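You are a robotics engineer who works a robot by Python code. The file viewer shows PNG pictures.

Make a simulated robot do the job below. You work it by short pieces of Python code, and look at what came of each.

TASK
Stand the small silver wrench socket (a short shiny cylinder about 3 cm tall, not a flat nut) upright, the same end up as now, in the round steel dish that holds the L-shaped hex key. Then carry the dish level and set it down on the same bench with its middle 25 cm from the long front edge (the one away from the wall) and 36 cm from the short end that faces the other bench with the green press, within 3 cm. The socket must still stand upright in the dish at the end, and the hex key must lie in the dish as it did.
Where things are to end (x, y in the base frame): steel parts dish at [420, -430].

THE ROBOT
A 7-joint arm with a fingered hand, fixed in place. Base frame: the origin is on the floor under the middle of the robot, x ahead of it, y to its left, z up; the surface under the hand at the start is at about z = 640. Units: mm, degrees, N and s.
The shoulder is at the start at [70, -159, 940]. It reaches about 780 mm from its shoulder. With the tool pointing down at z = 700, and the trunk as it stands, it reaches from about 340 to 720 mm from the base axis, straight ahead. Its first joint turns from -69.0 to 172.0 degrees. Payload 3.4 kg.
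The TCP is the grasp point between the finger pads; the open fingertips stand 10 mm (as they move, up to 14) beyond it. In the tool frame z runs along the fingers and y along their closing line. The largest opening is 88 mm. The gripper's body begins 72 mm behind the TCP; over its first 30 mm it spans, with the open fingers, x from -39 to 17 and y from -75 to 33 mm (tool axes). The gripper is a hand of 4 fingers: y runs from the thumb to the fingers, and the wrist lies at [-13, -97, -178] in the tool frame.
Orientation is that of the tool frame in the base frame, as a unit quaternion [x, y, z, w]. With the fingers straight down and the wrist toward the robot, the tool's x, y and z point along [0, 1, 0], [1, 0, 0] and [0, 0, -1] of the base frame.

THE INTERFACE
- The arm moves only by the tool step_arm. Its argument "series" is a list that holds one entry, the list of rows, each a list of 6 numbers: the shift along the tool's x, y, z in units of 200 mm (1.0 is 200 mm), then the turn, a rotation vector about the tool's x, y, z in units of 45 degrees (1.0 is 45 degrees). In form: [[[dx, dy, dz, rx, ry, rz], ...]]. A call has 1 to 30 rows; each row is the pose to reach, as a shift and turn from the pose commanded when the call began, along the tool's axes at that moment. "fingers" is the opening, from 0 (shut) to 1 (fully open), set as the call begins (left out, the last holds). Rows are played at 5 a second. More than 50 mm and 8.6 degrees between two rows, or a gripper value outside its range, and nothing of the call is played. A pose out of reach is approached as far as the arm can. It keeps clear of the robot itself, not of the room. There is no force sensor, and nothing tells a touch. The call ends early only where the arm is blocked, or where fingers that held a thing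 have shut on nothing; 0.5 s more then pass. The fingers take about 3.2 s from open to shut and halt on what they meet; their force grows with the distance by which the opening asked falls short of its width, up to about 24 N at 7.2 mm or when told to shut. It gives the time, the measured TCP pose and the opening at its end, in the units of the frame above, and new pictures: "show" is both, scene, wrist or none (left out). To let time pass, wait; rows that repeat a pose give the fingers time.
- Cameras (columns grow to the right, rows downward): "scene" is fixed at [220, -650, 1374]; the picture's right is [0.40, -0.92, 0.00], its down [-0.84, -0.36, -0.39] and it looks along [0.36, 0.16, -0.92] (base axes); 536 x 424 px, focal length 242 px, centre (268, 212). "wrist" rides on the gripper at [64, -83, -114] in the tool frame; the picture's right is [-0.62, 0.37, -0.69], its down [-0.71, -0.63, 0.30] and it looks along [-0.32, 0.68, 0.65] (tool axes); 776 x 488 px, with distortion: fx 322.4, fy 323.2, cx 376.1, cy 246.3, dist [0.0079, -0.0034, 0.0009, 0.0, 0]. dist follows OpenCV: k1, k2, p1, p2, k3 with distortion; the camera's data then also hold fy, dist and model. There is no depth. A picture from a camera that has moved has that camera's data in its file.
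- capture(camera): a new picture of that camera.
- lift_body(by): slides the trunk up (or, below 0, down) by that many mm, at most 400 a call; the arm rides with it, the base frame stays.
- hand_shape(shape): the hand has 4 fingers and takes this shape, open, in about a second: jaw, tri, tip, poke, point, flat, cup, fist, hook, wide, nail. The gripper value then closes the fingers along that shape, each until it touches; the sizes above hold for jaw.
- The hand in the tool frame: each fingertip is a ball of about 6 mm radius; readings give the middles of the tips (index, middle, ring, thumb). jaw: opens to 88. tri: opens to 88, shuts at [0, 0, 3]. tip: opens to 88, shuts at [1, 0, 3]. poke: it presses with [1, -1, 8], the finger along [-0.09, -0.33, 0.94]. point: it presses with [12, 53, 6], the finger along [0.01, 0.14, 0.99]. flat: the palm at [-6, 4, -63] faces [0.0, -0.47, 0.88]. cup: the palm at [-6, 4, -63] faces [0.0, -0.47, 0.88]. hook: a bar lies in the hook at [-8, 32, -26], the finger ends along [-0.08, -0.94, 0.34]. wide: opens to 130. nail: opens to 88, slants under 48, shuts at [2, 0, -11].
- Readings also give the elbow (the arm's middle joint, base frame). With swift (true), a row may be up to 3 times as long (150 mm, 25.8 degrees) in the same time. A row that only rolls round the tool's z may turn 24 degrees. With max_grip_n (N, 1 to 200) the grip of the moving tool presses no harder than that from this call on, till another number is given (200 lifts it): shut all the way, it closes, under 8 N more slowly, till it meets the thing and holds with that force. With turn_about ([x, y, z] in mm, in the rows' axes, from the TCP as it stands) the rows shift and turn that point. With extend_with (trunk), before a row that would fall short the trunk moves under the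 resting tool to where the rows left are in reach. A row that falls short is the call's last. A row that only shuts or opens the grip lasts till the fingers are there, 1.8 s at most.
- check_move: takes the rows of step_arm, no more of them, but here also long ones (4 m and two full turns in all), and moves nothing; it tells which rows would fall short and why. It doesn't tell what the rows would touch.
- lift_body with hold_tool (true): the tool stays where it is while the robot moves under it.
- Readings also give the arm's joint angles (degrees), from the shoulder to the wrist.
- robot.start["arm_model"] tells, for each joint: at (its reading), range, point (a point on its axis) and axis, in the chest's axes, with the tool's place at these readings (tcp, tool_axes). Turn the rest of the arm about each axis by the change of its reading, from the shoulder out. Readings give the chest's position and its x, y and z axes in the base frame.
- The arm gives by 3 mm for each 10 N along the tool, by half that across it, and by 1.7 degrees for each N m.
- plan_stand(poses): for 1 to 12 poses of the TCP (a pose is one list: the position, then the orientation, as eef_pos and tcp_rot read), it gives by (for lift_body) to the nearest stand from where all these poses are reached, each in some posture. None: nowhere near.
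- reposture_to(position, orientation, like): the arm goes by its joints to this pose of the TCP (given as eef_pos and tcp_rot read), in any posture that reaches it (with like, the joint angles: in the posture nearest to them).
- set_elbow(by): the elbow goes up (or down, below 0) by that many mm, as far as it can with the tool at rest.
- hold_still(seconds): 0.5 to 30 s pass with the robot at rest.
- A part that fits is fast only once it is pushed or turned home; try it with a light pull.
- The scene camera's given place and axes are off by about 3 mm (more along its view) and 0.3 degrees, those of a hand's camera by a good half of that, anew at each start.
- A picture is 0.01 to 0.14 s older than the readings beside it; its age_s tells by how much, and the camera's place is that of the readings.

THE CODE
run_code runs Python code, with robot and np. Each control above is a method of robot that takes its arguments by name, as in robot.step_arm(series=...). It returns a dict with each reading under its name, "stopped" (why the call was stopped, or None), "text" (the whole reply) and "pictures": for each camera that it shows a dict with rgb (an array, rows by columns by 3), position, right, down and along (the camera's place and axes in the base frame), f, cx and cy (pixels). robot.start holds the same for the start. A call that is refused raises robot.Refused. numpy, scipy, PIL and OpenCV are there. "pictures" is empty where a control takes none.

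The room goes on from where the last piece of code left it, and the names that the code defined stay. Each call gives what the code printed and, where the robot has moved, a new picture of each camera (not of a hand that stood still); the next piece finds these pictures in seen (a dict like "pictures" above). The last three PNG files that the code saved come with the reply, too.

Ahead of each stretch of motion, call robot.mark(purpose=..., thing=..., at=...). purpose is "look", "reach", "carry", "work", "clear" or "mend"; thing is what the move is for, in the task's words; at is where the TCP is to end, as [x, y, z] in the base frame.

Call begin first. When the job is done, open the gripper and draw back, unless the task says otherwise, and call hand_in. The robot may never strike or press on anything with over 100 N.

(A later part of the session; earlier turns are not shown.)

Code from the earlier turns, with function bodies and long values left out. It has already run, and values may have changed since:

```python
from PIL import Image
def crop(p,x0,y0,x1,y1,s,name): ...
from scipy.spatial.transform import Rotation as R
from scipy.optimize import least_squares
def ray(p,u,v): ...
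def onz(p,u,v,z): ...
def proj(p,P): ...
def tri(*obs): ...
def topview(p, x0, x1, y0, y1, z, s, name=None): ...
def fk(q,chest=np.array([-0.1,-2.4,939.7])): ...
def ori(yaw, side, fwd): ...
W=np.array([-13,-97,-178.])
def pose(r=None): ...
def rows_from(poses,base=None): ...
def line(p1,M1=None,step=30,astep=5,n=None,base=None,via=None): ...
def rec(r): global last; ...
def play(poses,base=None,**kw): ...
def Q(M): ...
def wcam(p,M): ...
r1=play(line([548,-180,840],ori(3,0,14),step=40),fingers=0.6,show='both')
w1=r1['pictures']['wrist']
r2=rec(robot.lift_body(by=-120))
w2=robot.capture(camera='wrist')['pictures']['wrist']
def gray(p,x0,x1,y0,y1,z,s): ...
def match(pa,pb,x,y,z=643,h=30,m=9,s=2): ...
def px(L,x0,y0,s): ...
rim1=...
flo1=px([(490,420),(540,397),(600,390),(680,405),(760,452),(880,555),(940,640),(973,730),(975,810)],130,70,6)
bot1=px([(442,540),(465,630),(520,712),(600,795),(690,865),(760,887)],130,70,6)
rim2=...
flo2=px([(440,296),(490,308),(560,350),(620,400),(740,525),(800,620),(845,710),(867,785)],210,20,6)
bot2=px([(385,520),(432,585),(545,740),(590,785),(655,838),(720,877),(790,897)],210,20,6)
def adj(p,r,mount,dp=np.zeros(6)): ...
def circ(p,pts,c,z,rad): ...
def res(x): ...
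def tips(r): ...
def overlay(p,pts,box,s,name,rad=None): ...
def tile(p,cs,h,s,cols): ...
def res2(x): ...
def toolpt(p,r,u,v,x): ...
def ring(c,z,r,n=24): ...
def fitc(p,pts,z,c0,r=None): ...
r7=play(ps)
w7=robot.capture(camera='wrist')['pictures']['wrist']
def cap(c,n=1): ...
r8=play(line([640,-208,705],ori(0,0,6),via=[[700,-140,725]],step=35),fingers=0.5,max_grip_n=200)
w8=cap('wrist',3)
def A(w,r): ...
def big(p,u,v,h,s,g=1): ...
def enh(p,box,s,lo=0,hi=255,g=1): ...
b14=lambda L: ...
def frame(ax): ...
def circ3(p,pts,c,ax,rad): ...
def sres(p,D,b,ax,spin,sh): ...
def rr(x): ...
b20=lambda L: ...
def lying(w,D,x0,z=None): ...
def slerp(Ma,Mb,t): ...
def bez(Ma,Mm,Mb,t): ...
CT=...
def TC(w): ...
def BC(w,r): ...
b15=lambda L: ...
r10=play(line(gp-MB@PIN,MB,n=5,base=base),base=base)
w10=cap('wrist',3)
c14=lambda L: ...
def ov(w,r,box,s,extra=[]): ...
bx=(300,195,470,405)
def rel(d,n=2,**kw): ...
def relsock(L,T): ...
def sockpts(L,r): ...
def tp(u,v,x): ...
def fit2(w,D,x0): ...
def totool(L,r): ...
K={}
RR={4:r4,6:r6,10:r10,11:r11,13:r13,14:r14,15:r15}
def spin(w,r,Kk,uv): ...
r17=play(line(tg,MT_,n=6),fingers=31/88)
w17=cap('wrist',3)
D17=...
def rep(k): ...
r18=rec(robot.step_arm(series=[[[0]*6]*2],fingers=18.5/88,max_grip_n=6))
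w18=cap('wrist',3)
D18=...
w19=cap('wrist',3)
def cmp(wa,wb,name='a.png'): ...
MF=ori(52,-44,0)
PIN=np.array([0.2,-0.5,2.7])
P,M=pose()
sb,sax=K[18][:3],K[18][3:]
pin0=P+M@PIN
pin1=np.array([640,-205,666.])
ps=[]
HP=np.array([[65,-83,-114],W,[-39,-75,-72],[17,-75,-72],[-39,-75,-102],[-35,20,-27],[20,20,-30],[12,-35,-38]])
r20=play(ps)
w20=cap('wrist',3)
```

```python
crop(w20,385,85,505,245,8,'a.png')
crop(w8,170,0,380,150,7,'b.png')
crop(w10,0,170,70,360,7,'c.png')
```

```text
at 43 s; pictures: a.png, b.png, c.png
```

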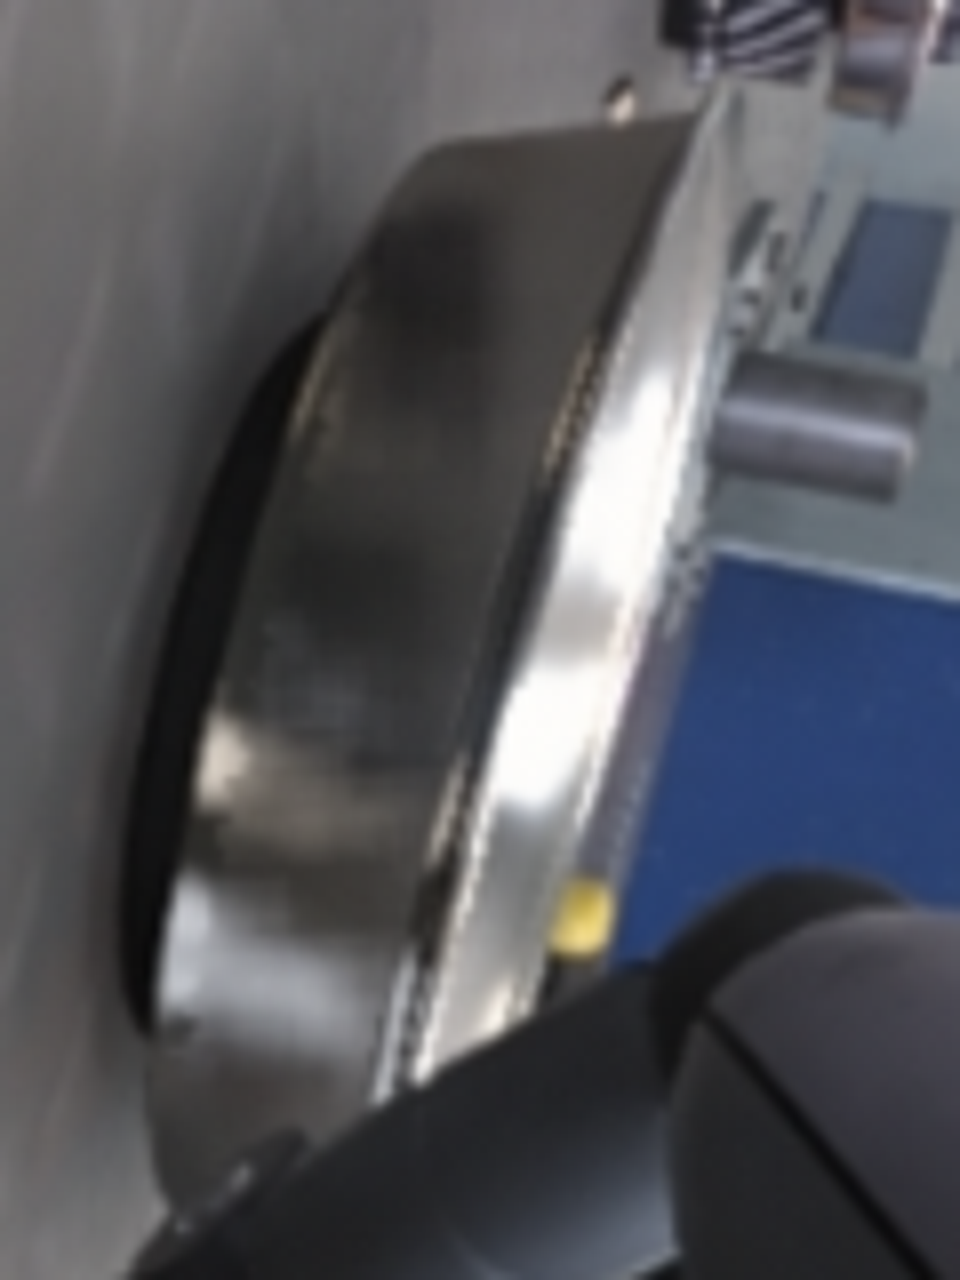

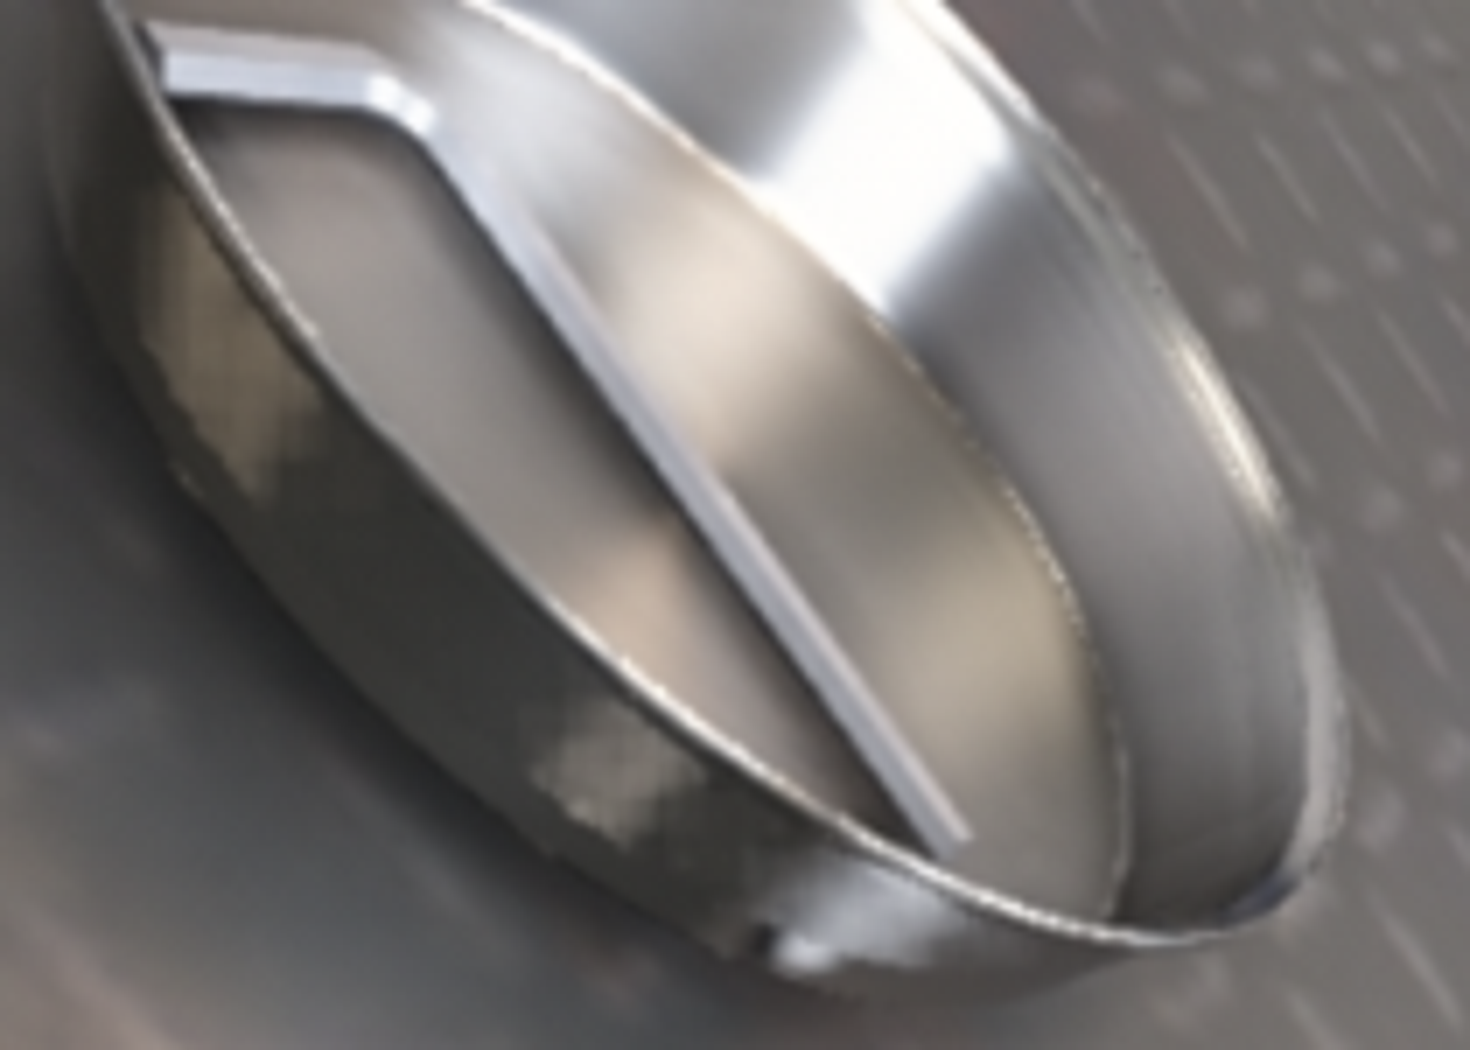

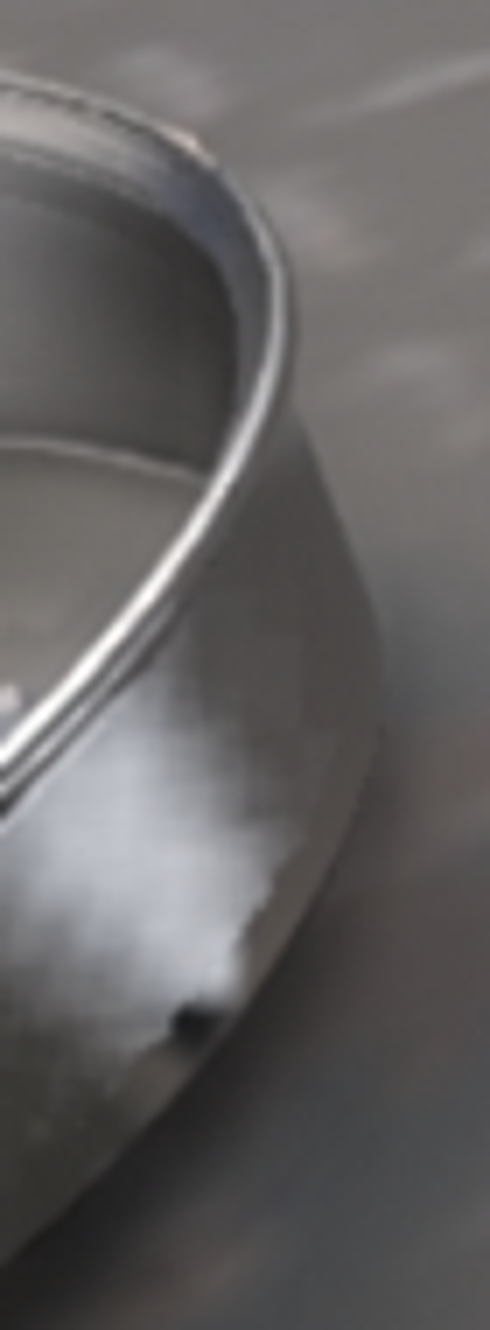

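```python
def AV(w,r):
    d=BC(w,r)
    for k in CT:d[k]=.5*(d[k]+w[k])
    return d
V={1:(AV(w1,r1),dict(rim=rim1,flo=flo1,bot=bot1[:5])),2:(AV(w2,r2),dict(rim=rim2,flo=flo2,bot=bot2)),
7:(AV(w7,r7),dict(rim=px([(152,480),(170,370),(230,262),(310,198),(420,178),(520,198),(620,250),(740,355),(830,470),(162,620),(205,770),(280,910),(380,1025),(490,1100),(900,1010),(860,1080)],180,120,4),flo=px([(190,425),(260,368),(370,337),(470,355),(580,418),(660,500),(700,565),(768,920),(740,990),(680,1062),(610,1098)],180,120,4),bot=px([(113,640),(130,780),(200,930),(290,1025),(400,1095)],180,120,4))),
8:(AV(w8,r8),dict(rim=px([(105,10),(190,180),(330,385),(520,590),(740,770),(980,900),(1170,945),(1290,895),(1348,770),(1325,620),(1230,400),(1100,195),(950,10)],170,0,7),flo=px([(490,10),(640,105),(790,235),(950,410),(1060,575),(1120,740),(1122,880)],170,0,7),bot=px([(185,490),(330,670),(550,855),(780,975)],170,0,7))),
10:(AV(w10,r10),dict(rim=px([(10,72),(180,130),(270,225),(295,320),(260,430),(190,550),(90,675),(5,765)],0,170,7),flo=px([(10,440),(110,450),(190,470)],0,170,7),bot=px([(385,700),(335,875),(240,1030),(120,1160),(10,1255)],0,170,7))),
20:(AV(w20,r20),dict(rim=px([(690,140),(625,300),(565,480),(500,700),(455,900),(420,1060),(728,280),(690,520),(625,750),(560,940)],385,85,8),bot=px([(420,160),(335,305),(275,460),(215,680),(170,900),(148,1080)],385,85,8),foot=px([(290,340),(235,430),(180,600),(135,790),(122,920),(130,1010)],385,85,8)))}
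def dres(x):
    c=x[:2];g=dict(rim=x[2:4],flo=x[4:6],bot=x[6:8],foot=x[8:10]);o=[]
    for i,(k,(p,D)) in enumerate(V.items()):
        dp=x[10+6*i:16+6*i];q=dict(p);Rp=R.from_rotvec(np.radians(dp[3:])).as_matrix();q['position']=p['position']+dp[:3]
        for kk in('right','down','along'):q[kk]=Rp@p[kk]
        o+=[dp[:3]/1.2,dp[3:]/.25]
        for n,pts in D.items(): o.append(circ3(q,pts,np.r_[c,g[n][0]],np.array([0,0,1.]),g[n][1])/.7)
    return np.concatenate(o)
H=least_squares(dres,np.r_[797,-75,678,75.5,649,63,648,63,642,50,np.zeros(36)],loss='soft_l1',jac='3-point');sd=np.sqrt(np.diag(np.linalg.inv(H.jac.T@H.jac)))
print(H.x[:10],sd[:10],np.sqrt(np.mean(H.fun**2)));print(H.x[10:].reshape(6,6))
W7=V[7][0]
print('key',[onz(W7,*p,H.x[4]+5) for p in px([(190,545),(335,468),(702,905)],180,120,4)])
print('key end',tri((W7,*px([(702,908)],180,120,4)[0]),(V[8][0],*px([(962,838)],170,0,7)[0]),(V[1][0],*px([(880,818)],130,70,6)[0])))
```

```text
[794.48 -74.37 680.14  75.49 650.78  63.86 650.52  65.3  639.34  43.97] [1.96 0.8  1.37 0.53 1.62 0.53 1.53 0.63 1.72 1.69] 0.9037973092157385
[[-0.66 -0.05  0.03 -0.29  0.29  0.  ]
 [-0.26  0.11  0.58 -0.46  0.38  0.04]
 [ 0.45 -0.12 -1.23 -0.03  0.06  0.  ]
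 [-0.11  0.2  -0.06  0.03  0.43  0.05]
 [-0.28 -0.03 -0.87 -0.01  0.1   0.01]
 [ 1.06 -0.1   2.35 -0.2   0.94 -0.1 ]]
key [array([764.95, -23.96, 655.78]), array([793.63, -29.21, 655.78]), array([ 786.55, -121.58,  655.78])]
key end (array([ 784.03, -120.  ,  658.97]), [0.7, 1.7, 1.5])
at 43 s; pictures: none, as the robot has not moved
```

```python
robot.mark(purpose="carry",thing="small silver wrench socket",at=[767,-65,668])
r21=play(line([692,-146,676],MF,via=[[665,-176,669]],step=20))
w21=cap('wrist',3);cmp(w20,w21)
```

```text
time: 45.3
eef_pos: [693.0, -145.5, 675.9]
tcp_rot: [0.303, 0.876, -0.123, 0.354]
gripper_width: 22.3
shape: tip
fingertips: [[-0.4, 15.1, 2.6], [-6.4, -1.7, -48.6], [-22.2, -4.0, -55.2], [-0.4, -15.1, 1.9]]
joint angles: [130.2, -7.2, -6.8, 80.9, -62.2, 13.8, 6.8]
elbow: [301.4, -127.6, 979.8]
joints allow a turn about the tool's z of: [0.0, 0.0]
trunk travel left (down, up): [-442.0, 398.0]
chest position: [1.2, -0.3, 819.7]
chest axes: [[1.0, 0.0, -0.001], [0.0, 1.0, 0.0008], [0.001, -0.0008, 1.0]]
at 45 s; pictures: scene, wrist, a.png
```

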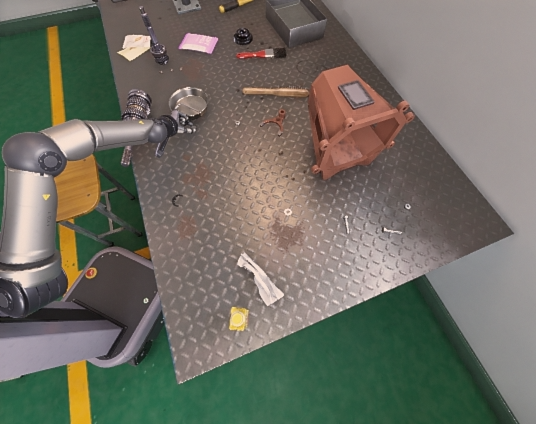

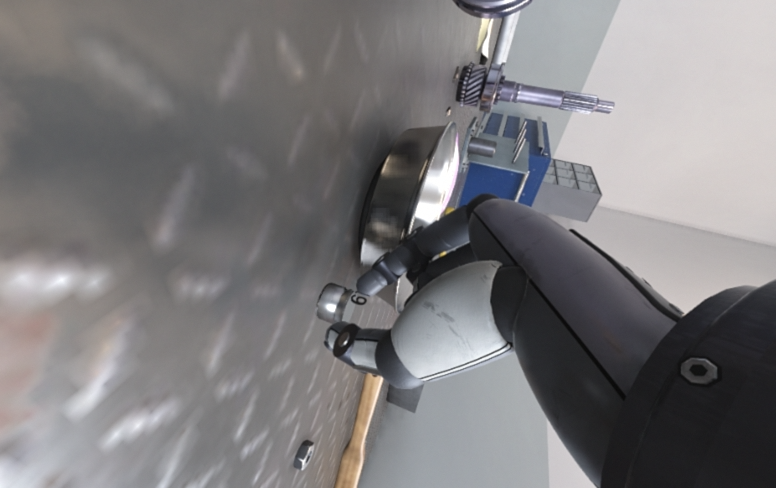

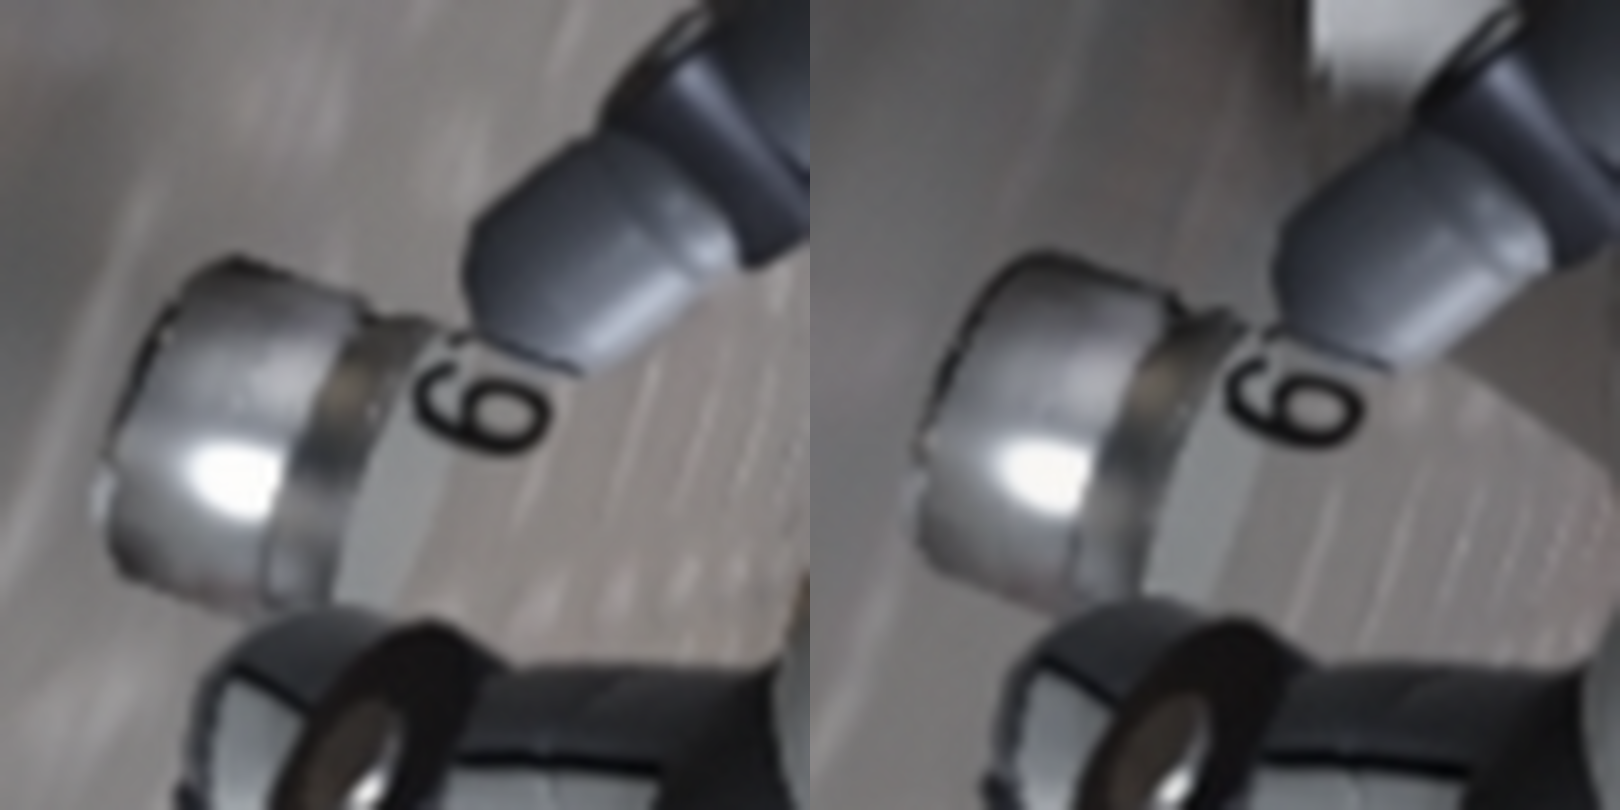

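```python
DC=np.array([795,-74.4])
ps=line([766.5,-64.5,684],MF,via=[[698,-140,715],[745,-88,726],[766,-65,712]],step=18)
for p,Mi in ps: b=p+Mi@sb;print(round(np.hypot(*(b[:2]-DC)),1),round(b[2],1),end=' | ')
c=robot.check_move(series=[rows_from(ps)])['text'];print(c)
if c.startswith('every'):
    r22=play(ps)
    w22=cap('wrist',3);cmp(w21,w22)
    s22=cap('scene',3);crop(s22,150,70,220,130,16,'b.png')
    crop(w22,230,130,480,450,4,'c.png')
```

```text
124.7 661.0 | 121.8 668.0 | 114.9 677.1 | 103.6 685.7 | 89.0 692.1 | 72.9 695.7 | 57.1 696.1 | 43.5 692.9 | 34.4 685.9 | 30.5 676.6 | 29.6 669.2 | 29.5 666.4 | every row is in reach
fingertips at the last pose, as now bent (base frame): [[777.0, -54.0, 682.0], [742.0, -48.0, 724.0], [746.0, -53.0, 739.0], [758.0, -78.0, 682.0]]
time: 48.0
eef_pos: [767.4, -64.7, 683.5]
tcp_rot: [0.302, 0.876, -0.124, 0.354]
gripper_width: 22.3
shape: tip
fingertips: [[-0.4, 15.1, 2.6], [-6.4, -1.7, -48.6], [-22.2, -4.0, -55.2], [-0.4, -15.1, 1.9]]
joint angles: [109.7, -20.8, -28.3, 43.4, -115.6, 20.4, 87.3]
elbow: [329.7, -72.9, 885.5]
joints allow a turn about the tool's z of: [80.0, -10.0]
trunk travel left (down, up): [-442.0, 398.0]
chest position: [1.4, -0.1, 820.1]
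chest axes: [[1.0, 0.0, -0.0013], [0.0, 1.0, 0.0005], [0.0013, -0.0005, 1.0]]
at 48 s; pictures: scene, wrist, a.png, b.png, c.png
```

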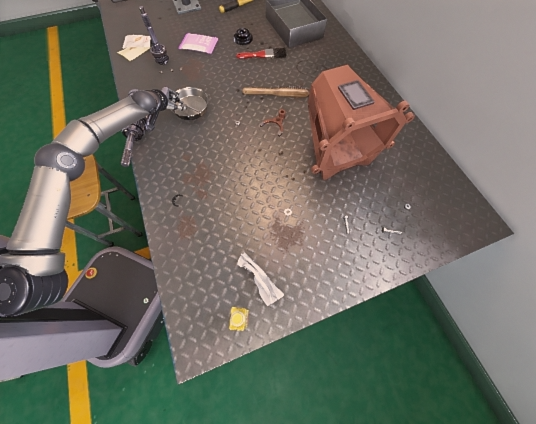

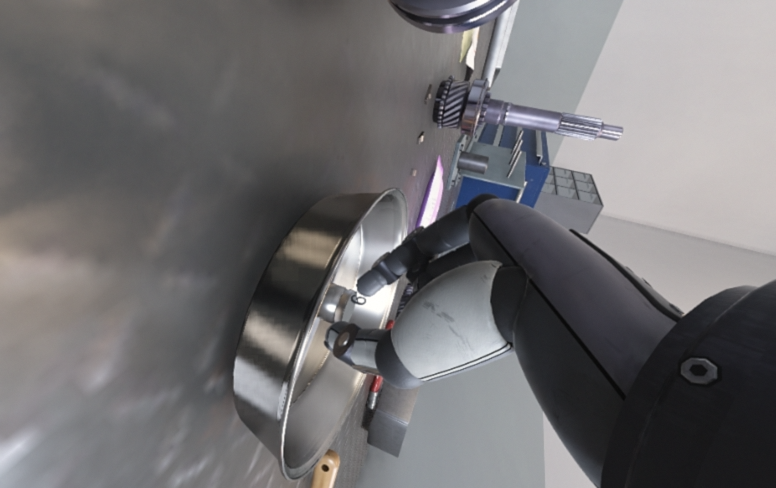

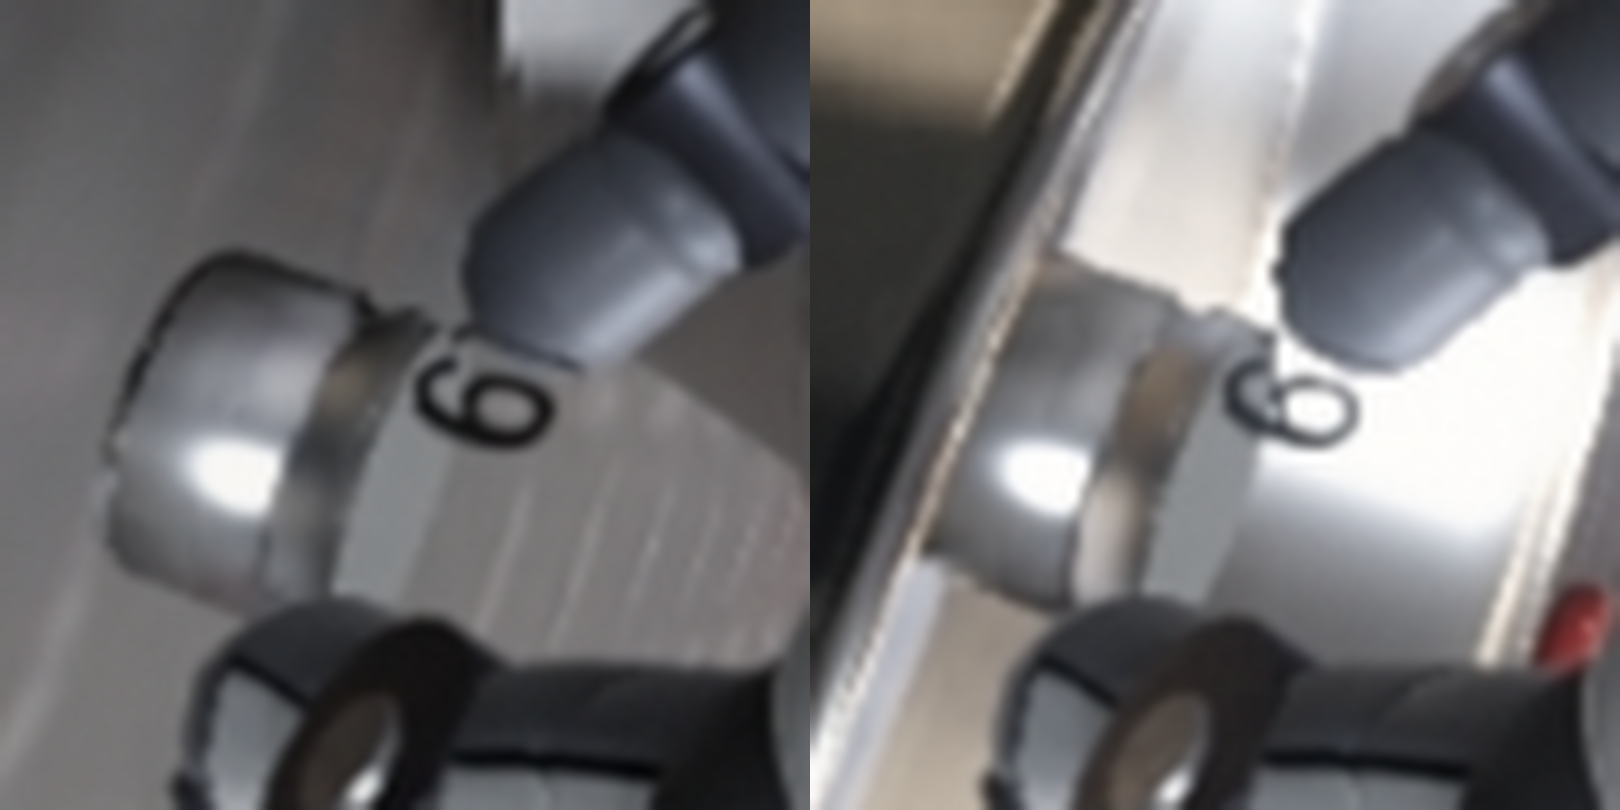

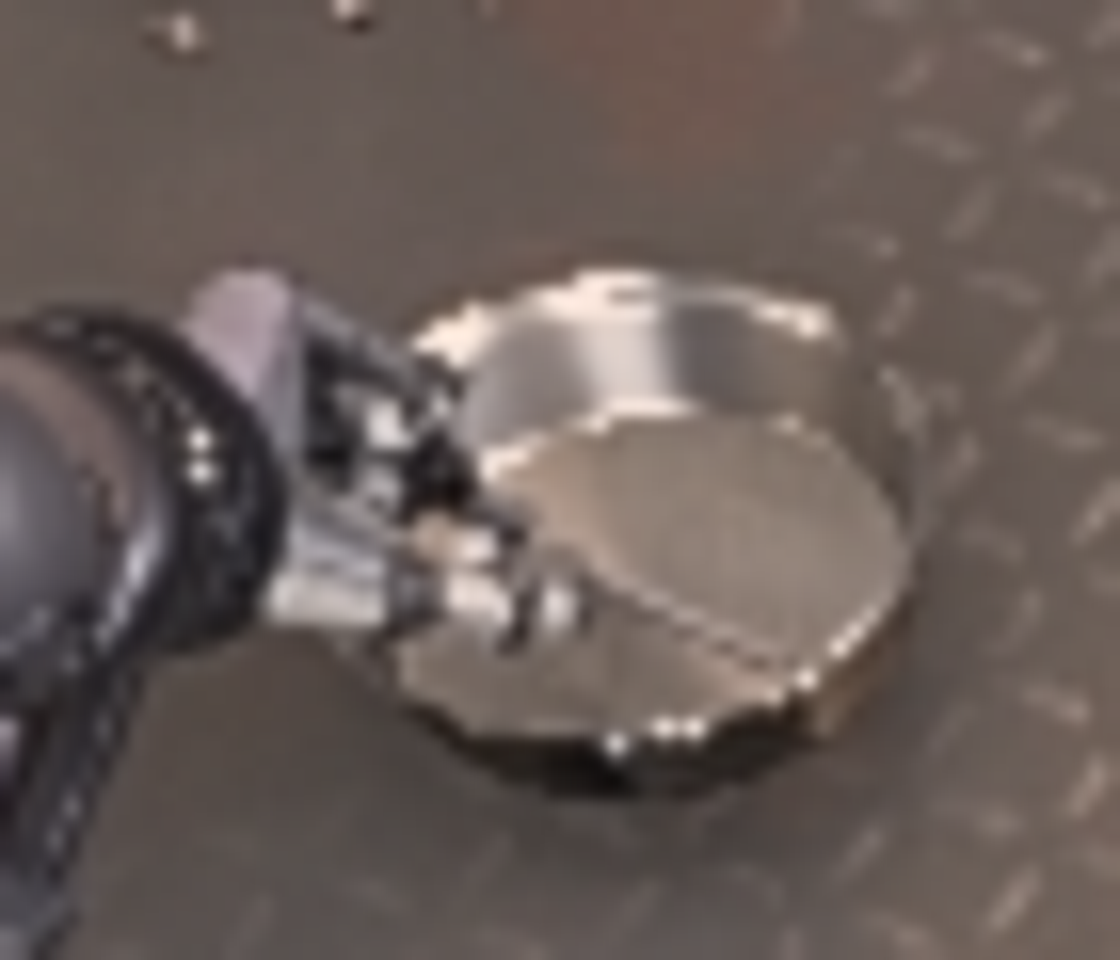

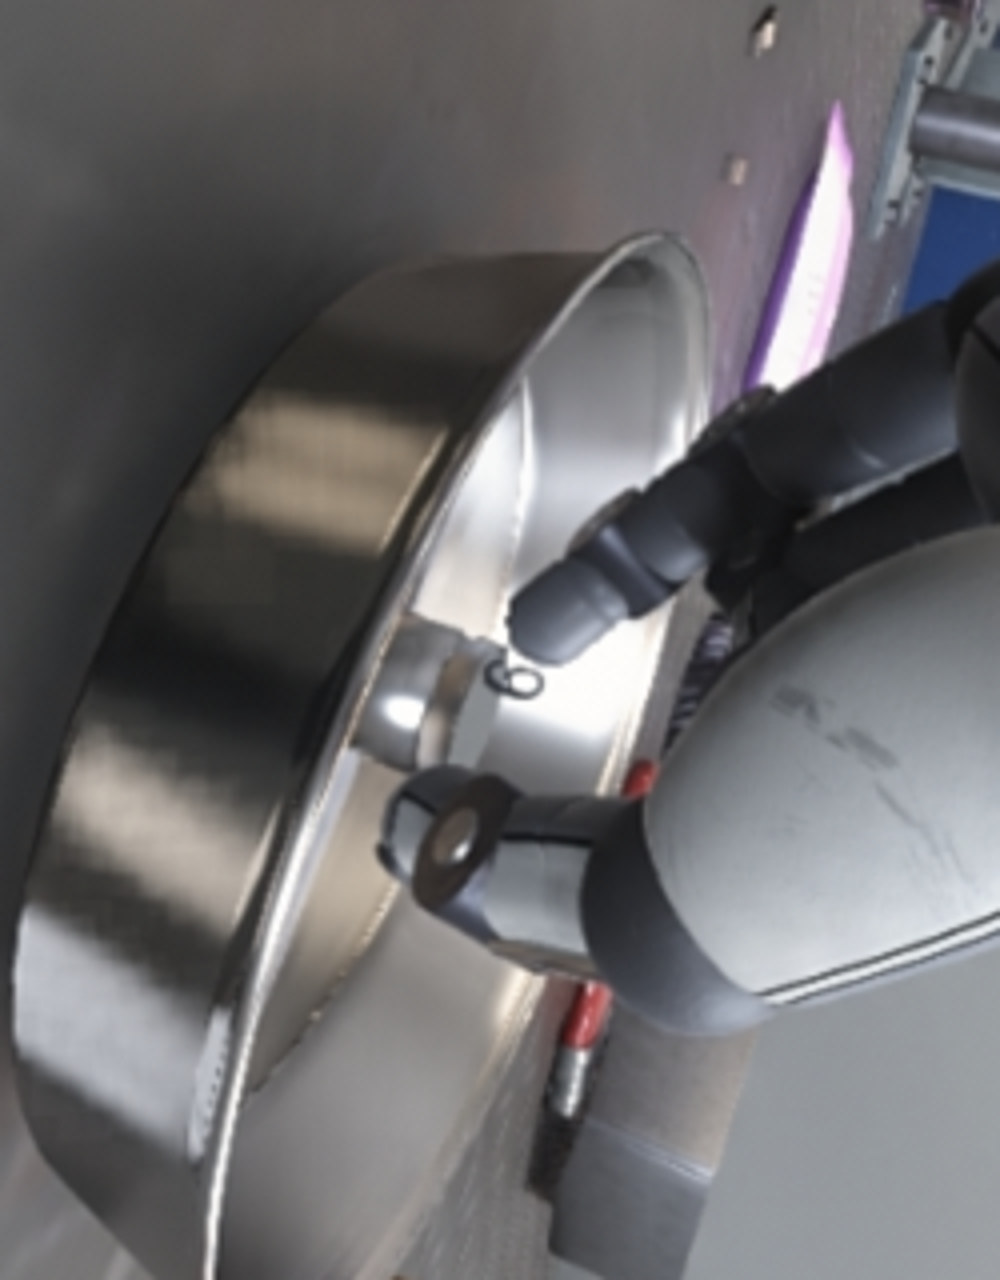

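```python
def fitdish(p,D,x0=None,free=False):
    def f(x):
        ax=np.r_[x[3:5],1];ax/=np.linalg.norm(ax);g=dict(rim=(0,75.5),flo=(-29.4,63.9),bot=(-29.6,65.3));o=[x[3:5]/(1 if free else .006)]
        for n,pts in D.items():o.append(circ3(p,pts,x[:3]+g[n][0]*ax,ax,g[n][1])/.7)
        return np.concatenate(o)
    g=least_squares(f,np.r_[795,-74,680,0,0] if x0 is None else x0,loss='soft_l1',jac='3-point',x_scale=[1,1,1,.01,.01]);sd=np.sqrt(np.diag(np.linalg.inv(g.jac.T@g.jac)))
    print('rim centre',g.x[:3],'tilt',np.degrees(g.x[3:]),'sd',sd[:3],np.degrees(sd[3:]),np.sqrt(np.mean(g.fun**2)).round(2));return g.x
D22=dict(rim=px([(650,232),(700,270),(712,390),(570,300),(480,425),(400,600),(310,820),(255,990),(220,1170),(210,1260),(640,770),(535,1000)],230,130,4),flo=px([(527,390),(522,500),(385,910),(320,1015),(265,1080)],230,130,4),bot=px([(330,305),(230,410),(130,575),(55,780),(15,960),(25,1110)],230,130,4))
for fr in(False,True):x=fitdish(BC(w22,r22),D22,free=fr)
P,M=pose();print('socket base',P+M@sb,M@sax)
print('key',[onz(BC(w22,r22),*p,x[2]-29.4+5.5) for p in px([(352,765),(305,880),(268,975)],230,130,4)])
```

```text
rim centre [794.44 -73.77 682.06] tilt [-0.09 -0.09] sd [0.53 0.27 0.25] [0.12 0.15] 1.36
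rim centre [794.45 -73.76 682.06] tilt [-0.1  -0.11] sd [0.53 0.27 0.25] [0.13 0.16] 1.35
socket base [767.49 -66.55 665.9 ] [ 0.03 -0.01  1.  ]
key [array([789.9 , -80.95, 658.16]), array([787.18, -96.79, 658.16]), array([ 785.68, -109.4 ,  658.16])]
at 48 s; pictures: none, as the robot has not moved
```

```python
r23=rel([0,0,-13.8],n=5)
w23=cap('wrist',3);cmp(w22,w23)
s23=cap('scene',3);crop(s23,150,70,220,130,16,'b.png')
crop(w23,230,130,480,480,4,'c.png')
```

```text
time: 49.1
eef_pos: [766.0, -63.6, 673.4]
tcp_rot: [0.302, 0.876, -0.123, 0.357]
gripper_width: 22.4
shape: tip
fingertips: [[-0.4, 15.1, 2.6], [-6.4, -1.7, -48.6], [-22.2, -4.0, -55.2], [-0.4, -15.1, 1.9]]
joint angles: [108.6, -20.5, -27.4, 43.4, -114.8, 18.9, 85.6]
elbow: [331.2, -70.7, 881.0]
joints allow a turn about the tool's z of: [80.0, -10.0]
trunk travel left (down, up): [-442.0, 398.0]
chest position: [0.5, -1.2, 821.0]
chest axes: [[1.0, 0.0, -0.0006], [0.0, 1.0, 0.0005], [0.0006, -0.0005, 1.0]]
at 49 s; pictures: scene, wrist, a.png, b.png, c.png
```

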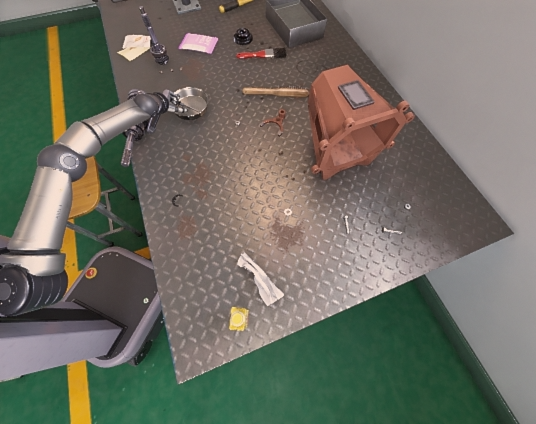

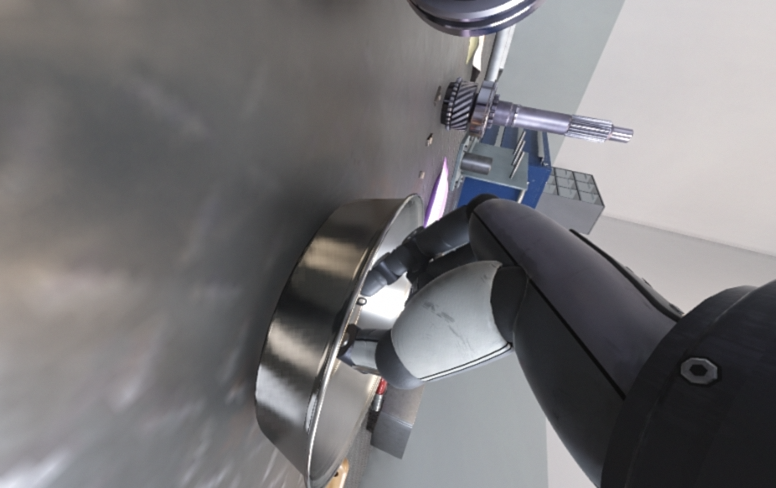

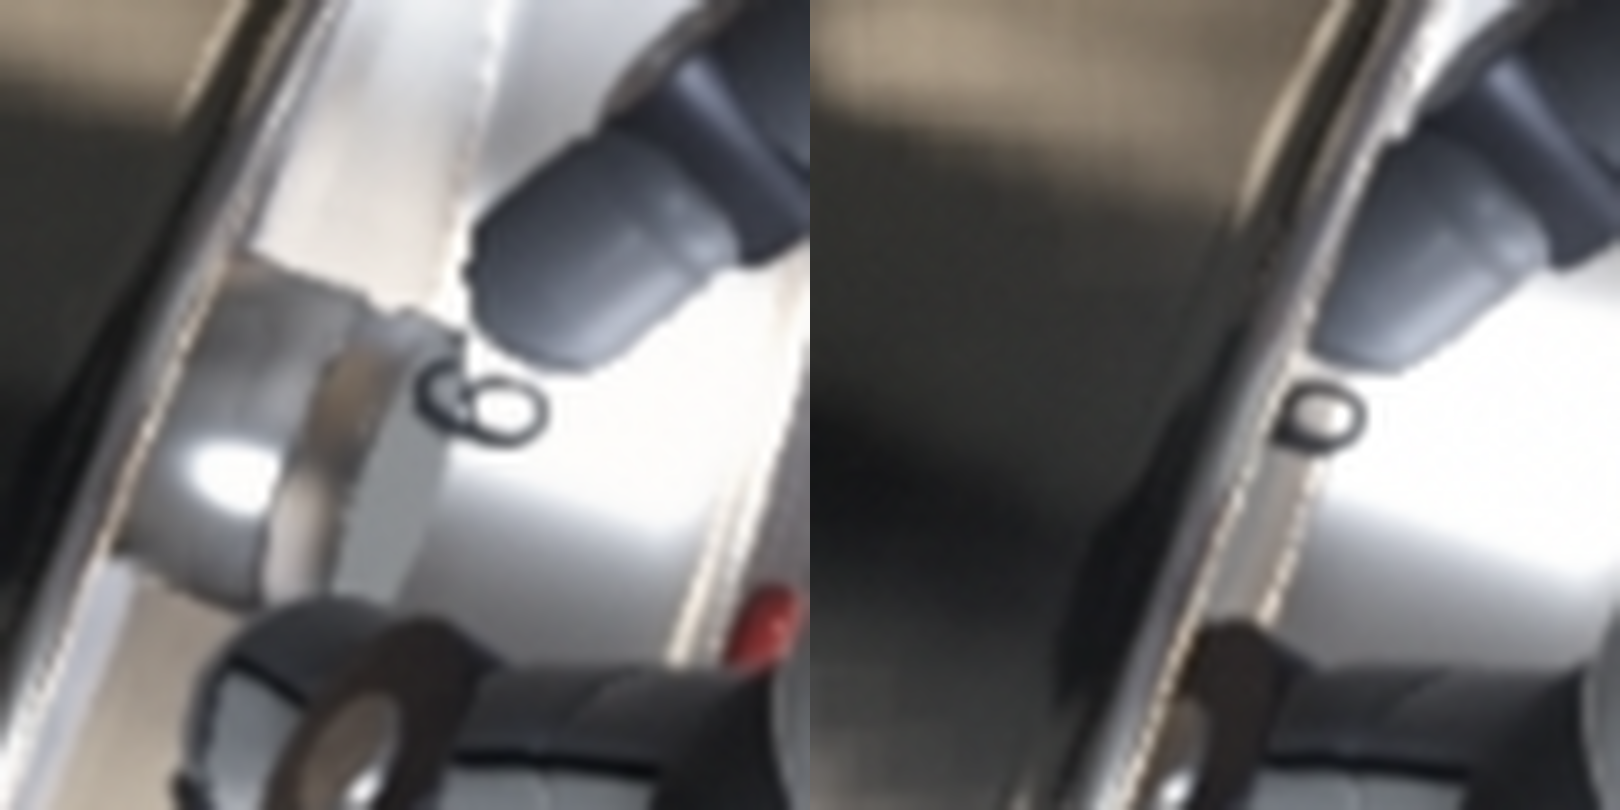

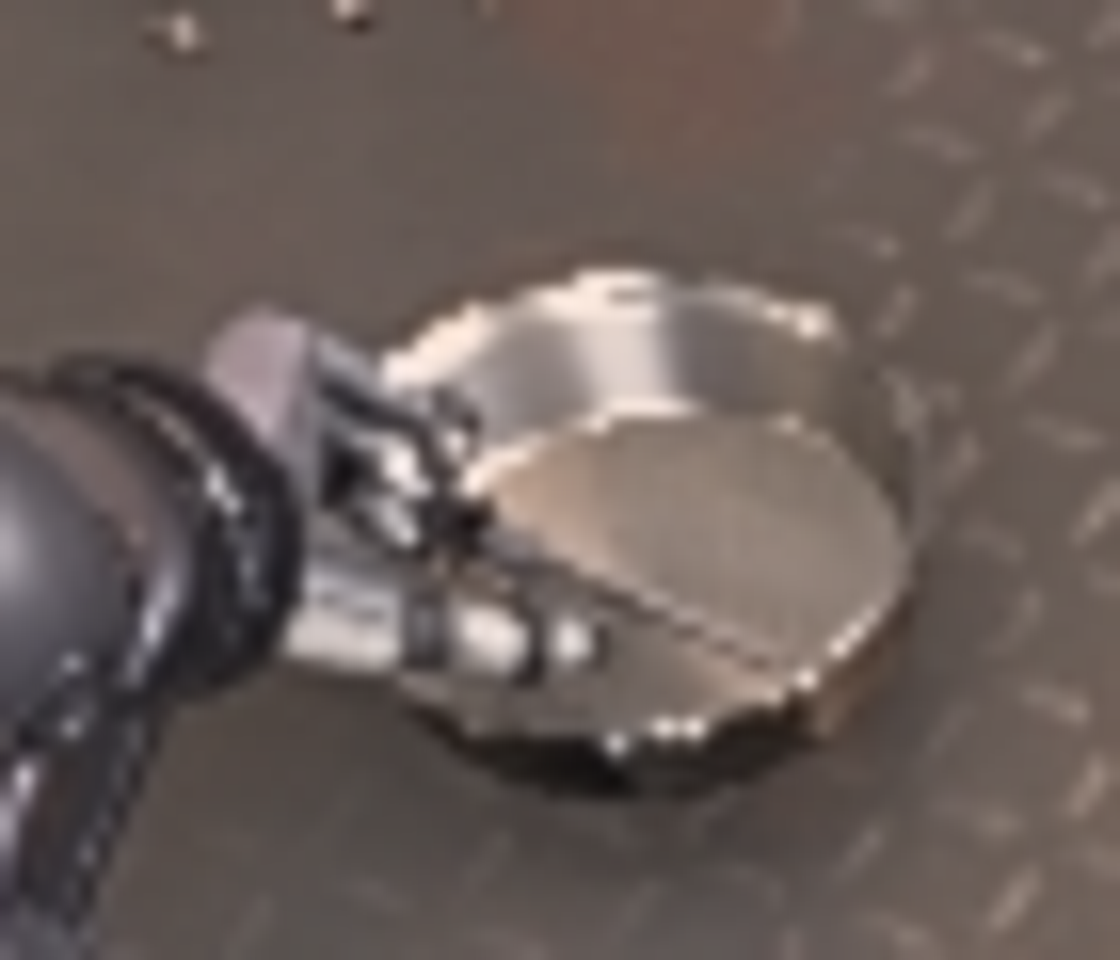

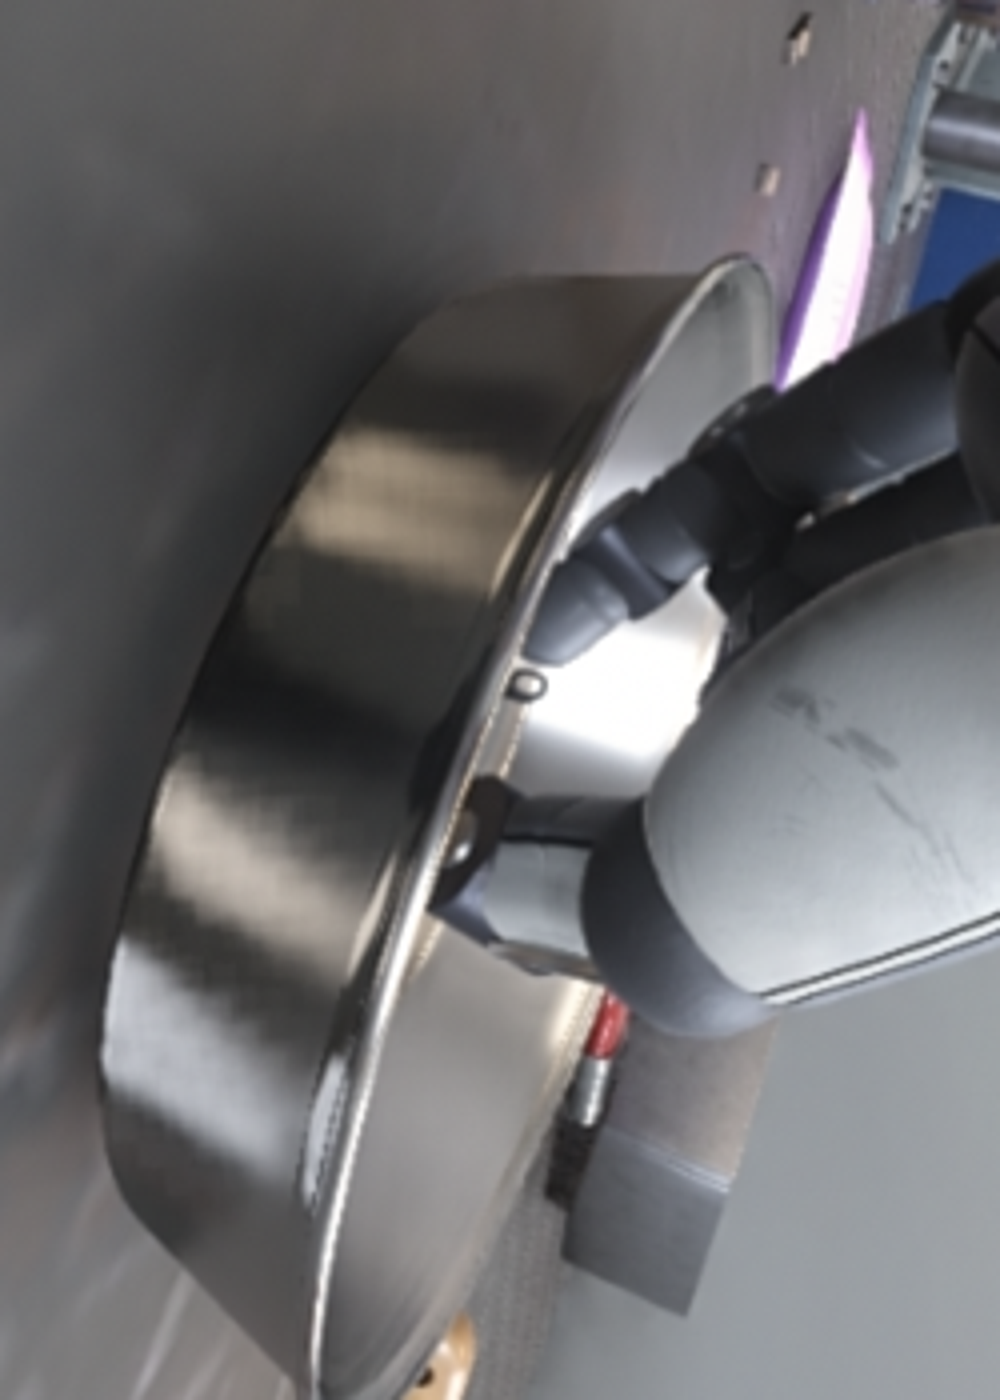

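```python
D23=dict(rim=px([(735,255),(770,290),(777,370),(670,320),(600,440),(530,600),(445,810),(375,1020),(335,1200),(315,1350),(595,1010),(540,1125),(440,1320)],230,130,4),flo=px([(518,730),(505,770),(432,935),(415,970)],230,130,4),bot=px([(410,335),(320,450),(225,620),(150,820),(108,990),(103,1140)],230,130,4))
x=fitdish(BC(w23,r23),D23,free=True)
P,M=pose();print('socket base',P+M@sb,M@sax,'floor',x[2]-29.4)
# key height over floor from three views
VV={}
for i,(k,(p,D)) in enumerate(V.items()):
    dp=H.x[10+6*i:16+6*i];q=dict(p);Rp=R.from_rotvec(np.radians(dp[3:])).as_matrix();q['position']=p['position']+dp[:3]
    for kk in('right','down','along'):q[kk]=Rp@p[kk]
    VV[k]=q
print('key end',tri((VV[7],*px([(706,908)],180,120,4)[0]),(VV[8],*px([(970,836)],170,0,7)[0]),(VV[1],*px([(886,815)],130,70,6)[0])))
crop(w7,320,305,375,360,20,'a.png');crop(w7,215,225,285,275,18,'b.png')
```

```text
rim centre [793.76 -72.96 682.16] tilt [-0.17 -0.29] sd [0.65 0.38 0.23] [0.13 0.2 ] 0.97
socket base [766.2  -65.45 655.8 ] [ 0.02 -0.01  1.  ] floor 652.7577857236872
key end (array([ 784.52, -120.8 ,  657.31]), [0.1, 0.6, 0.6])
at 49 s; pictures: a.png, b.png
```

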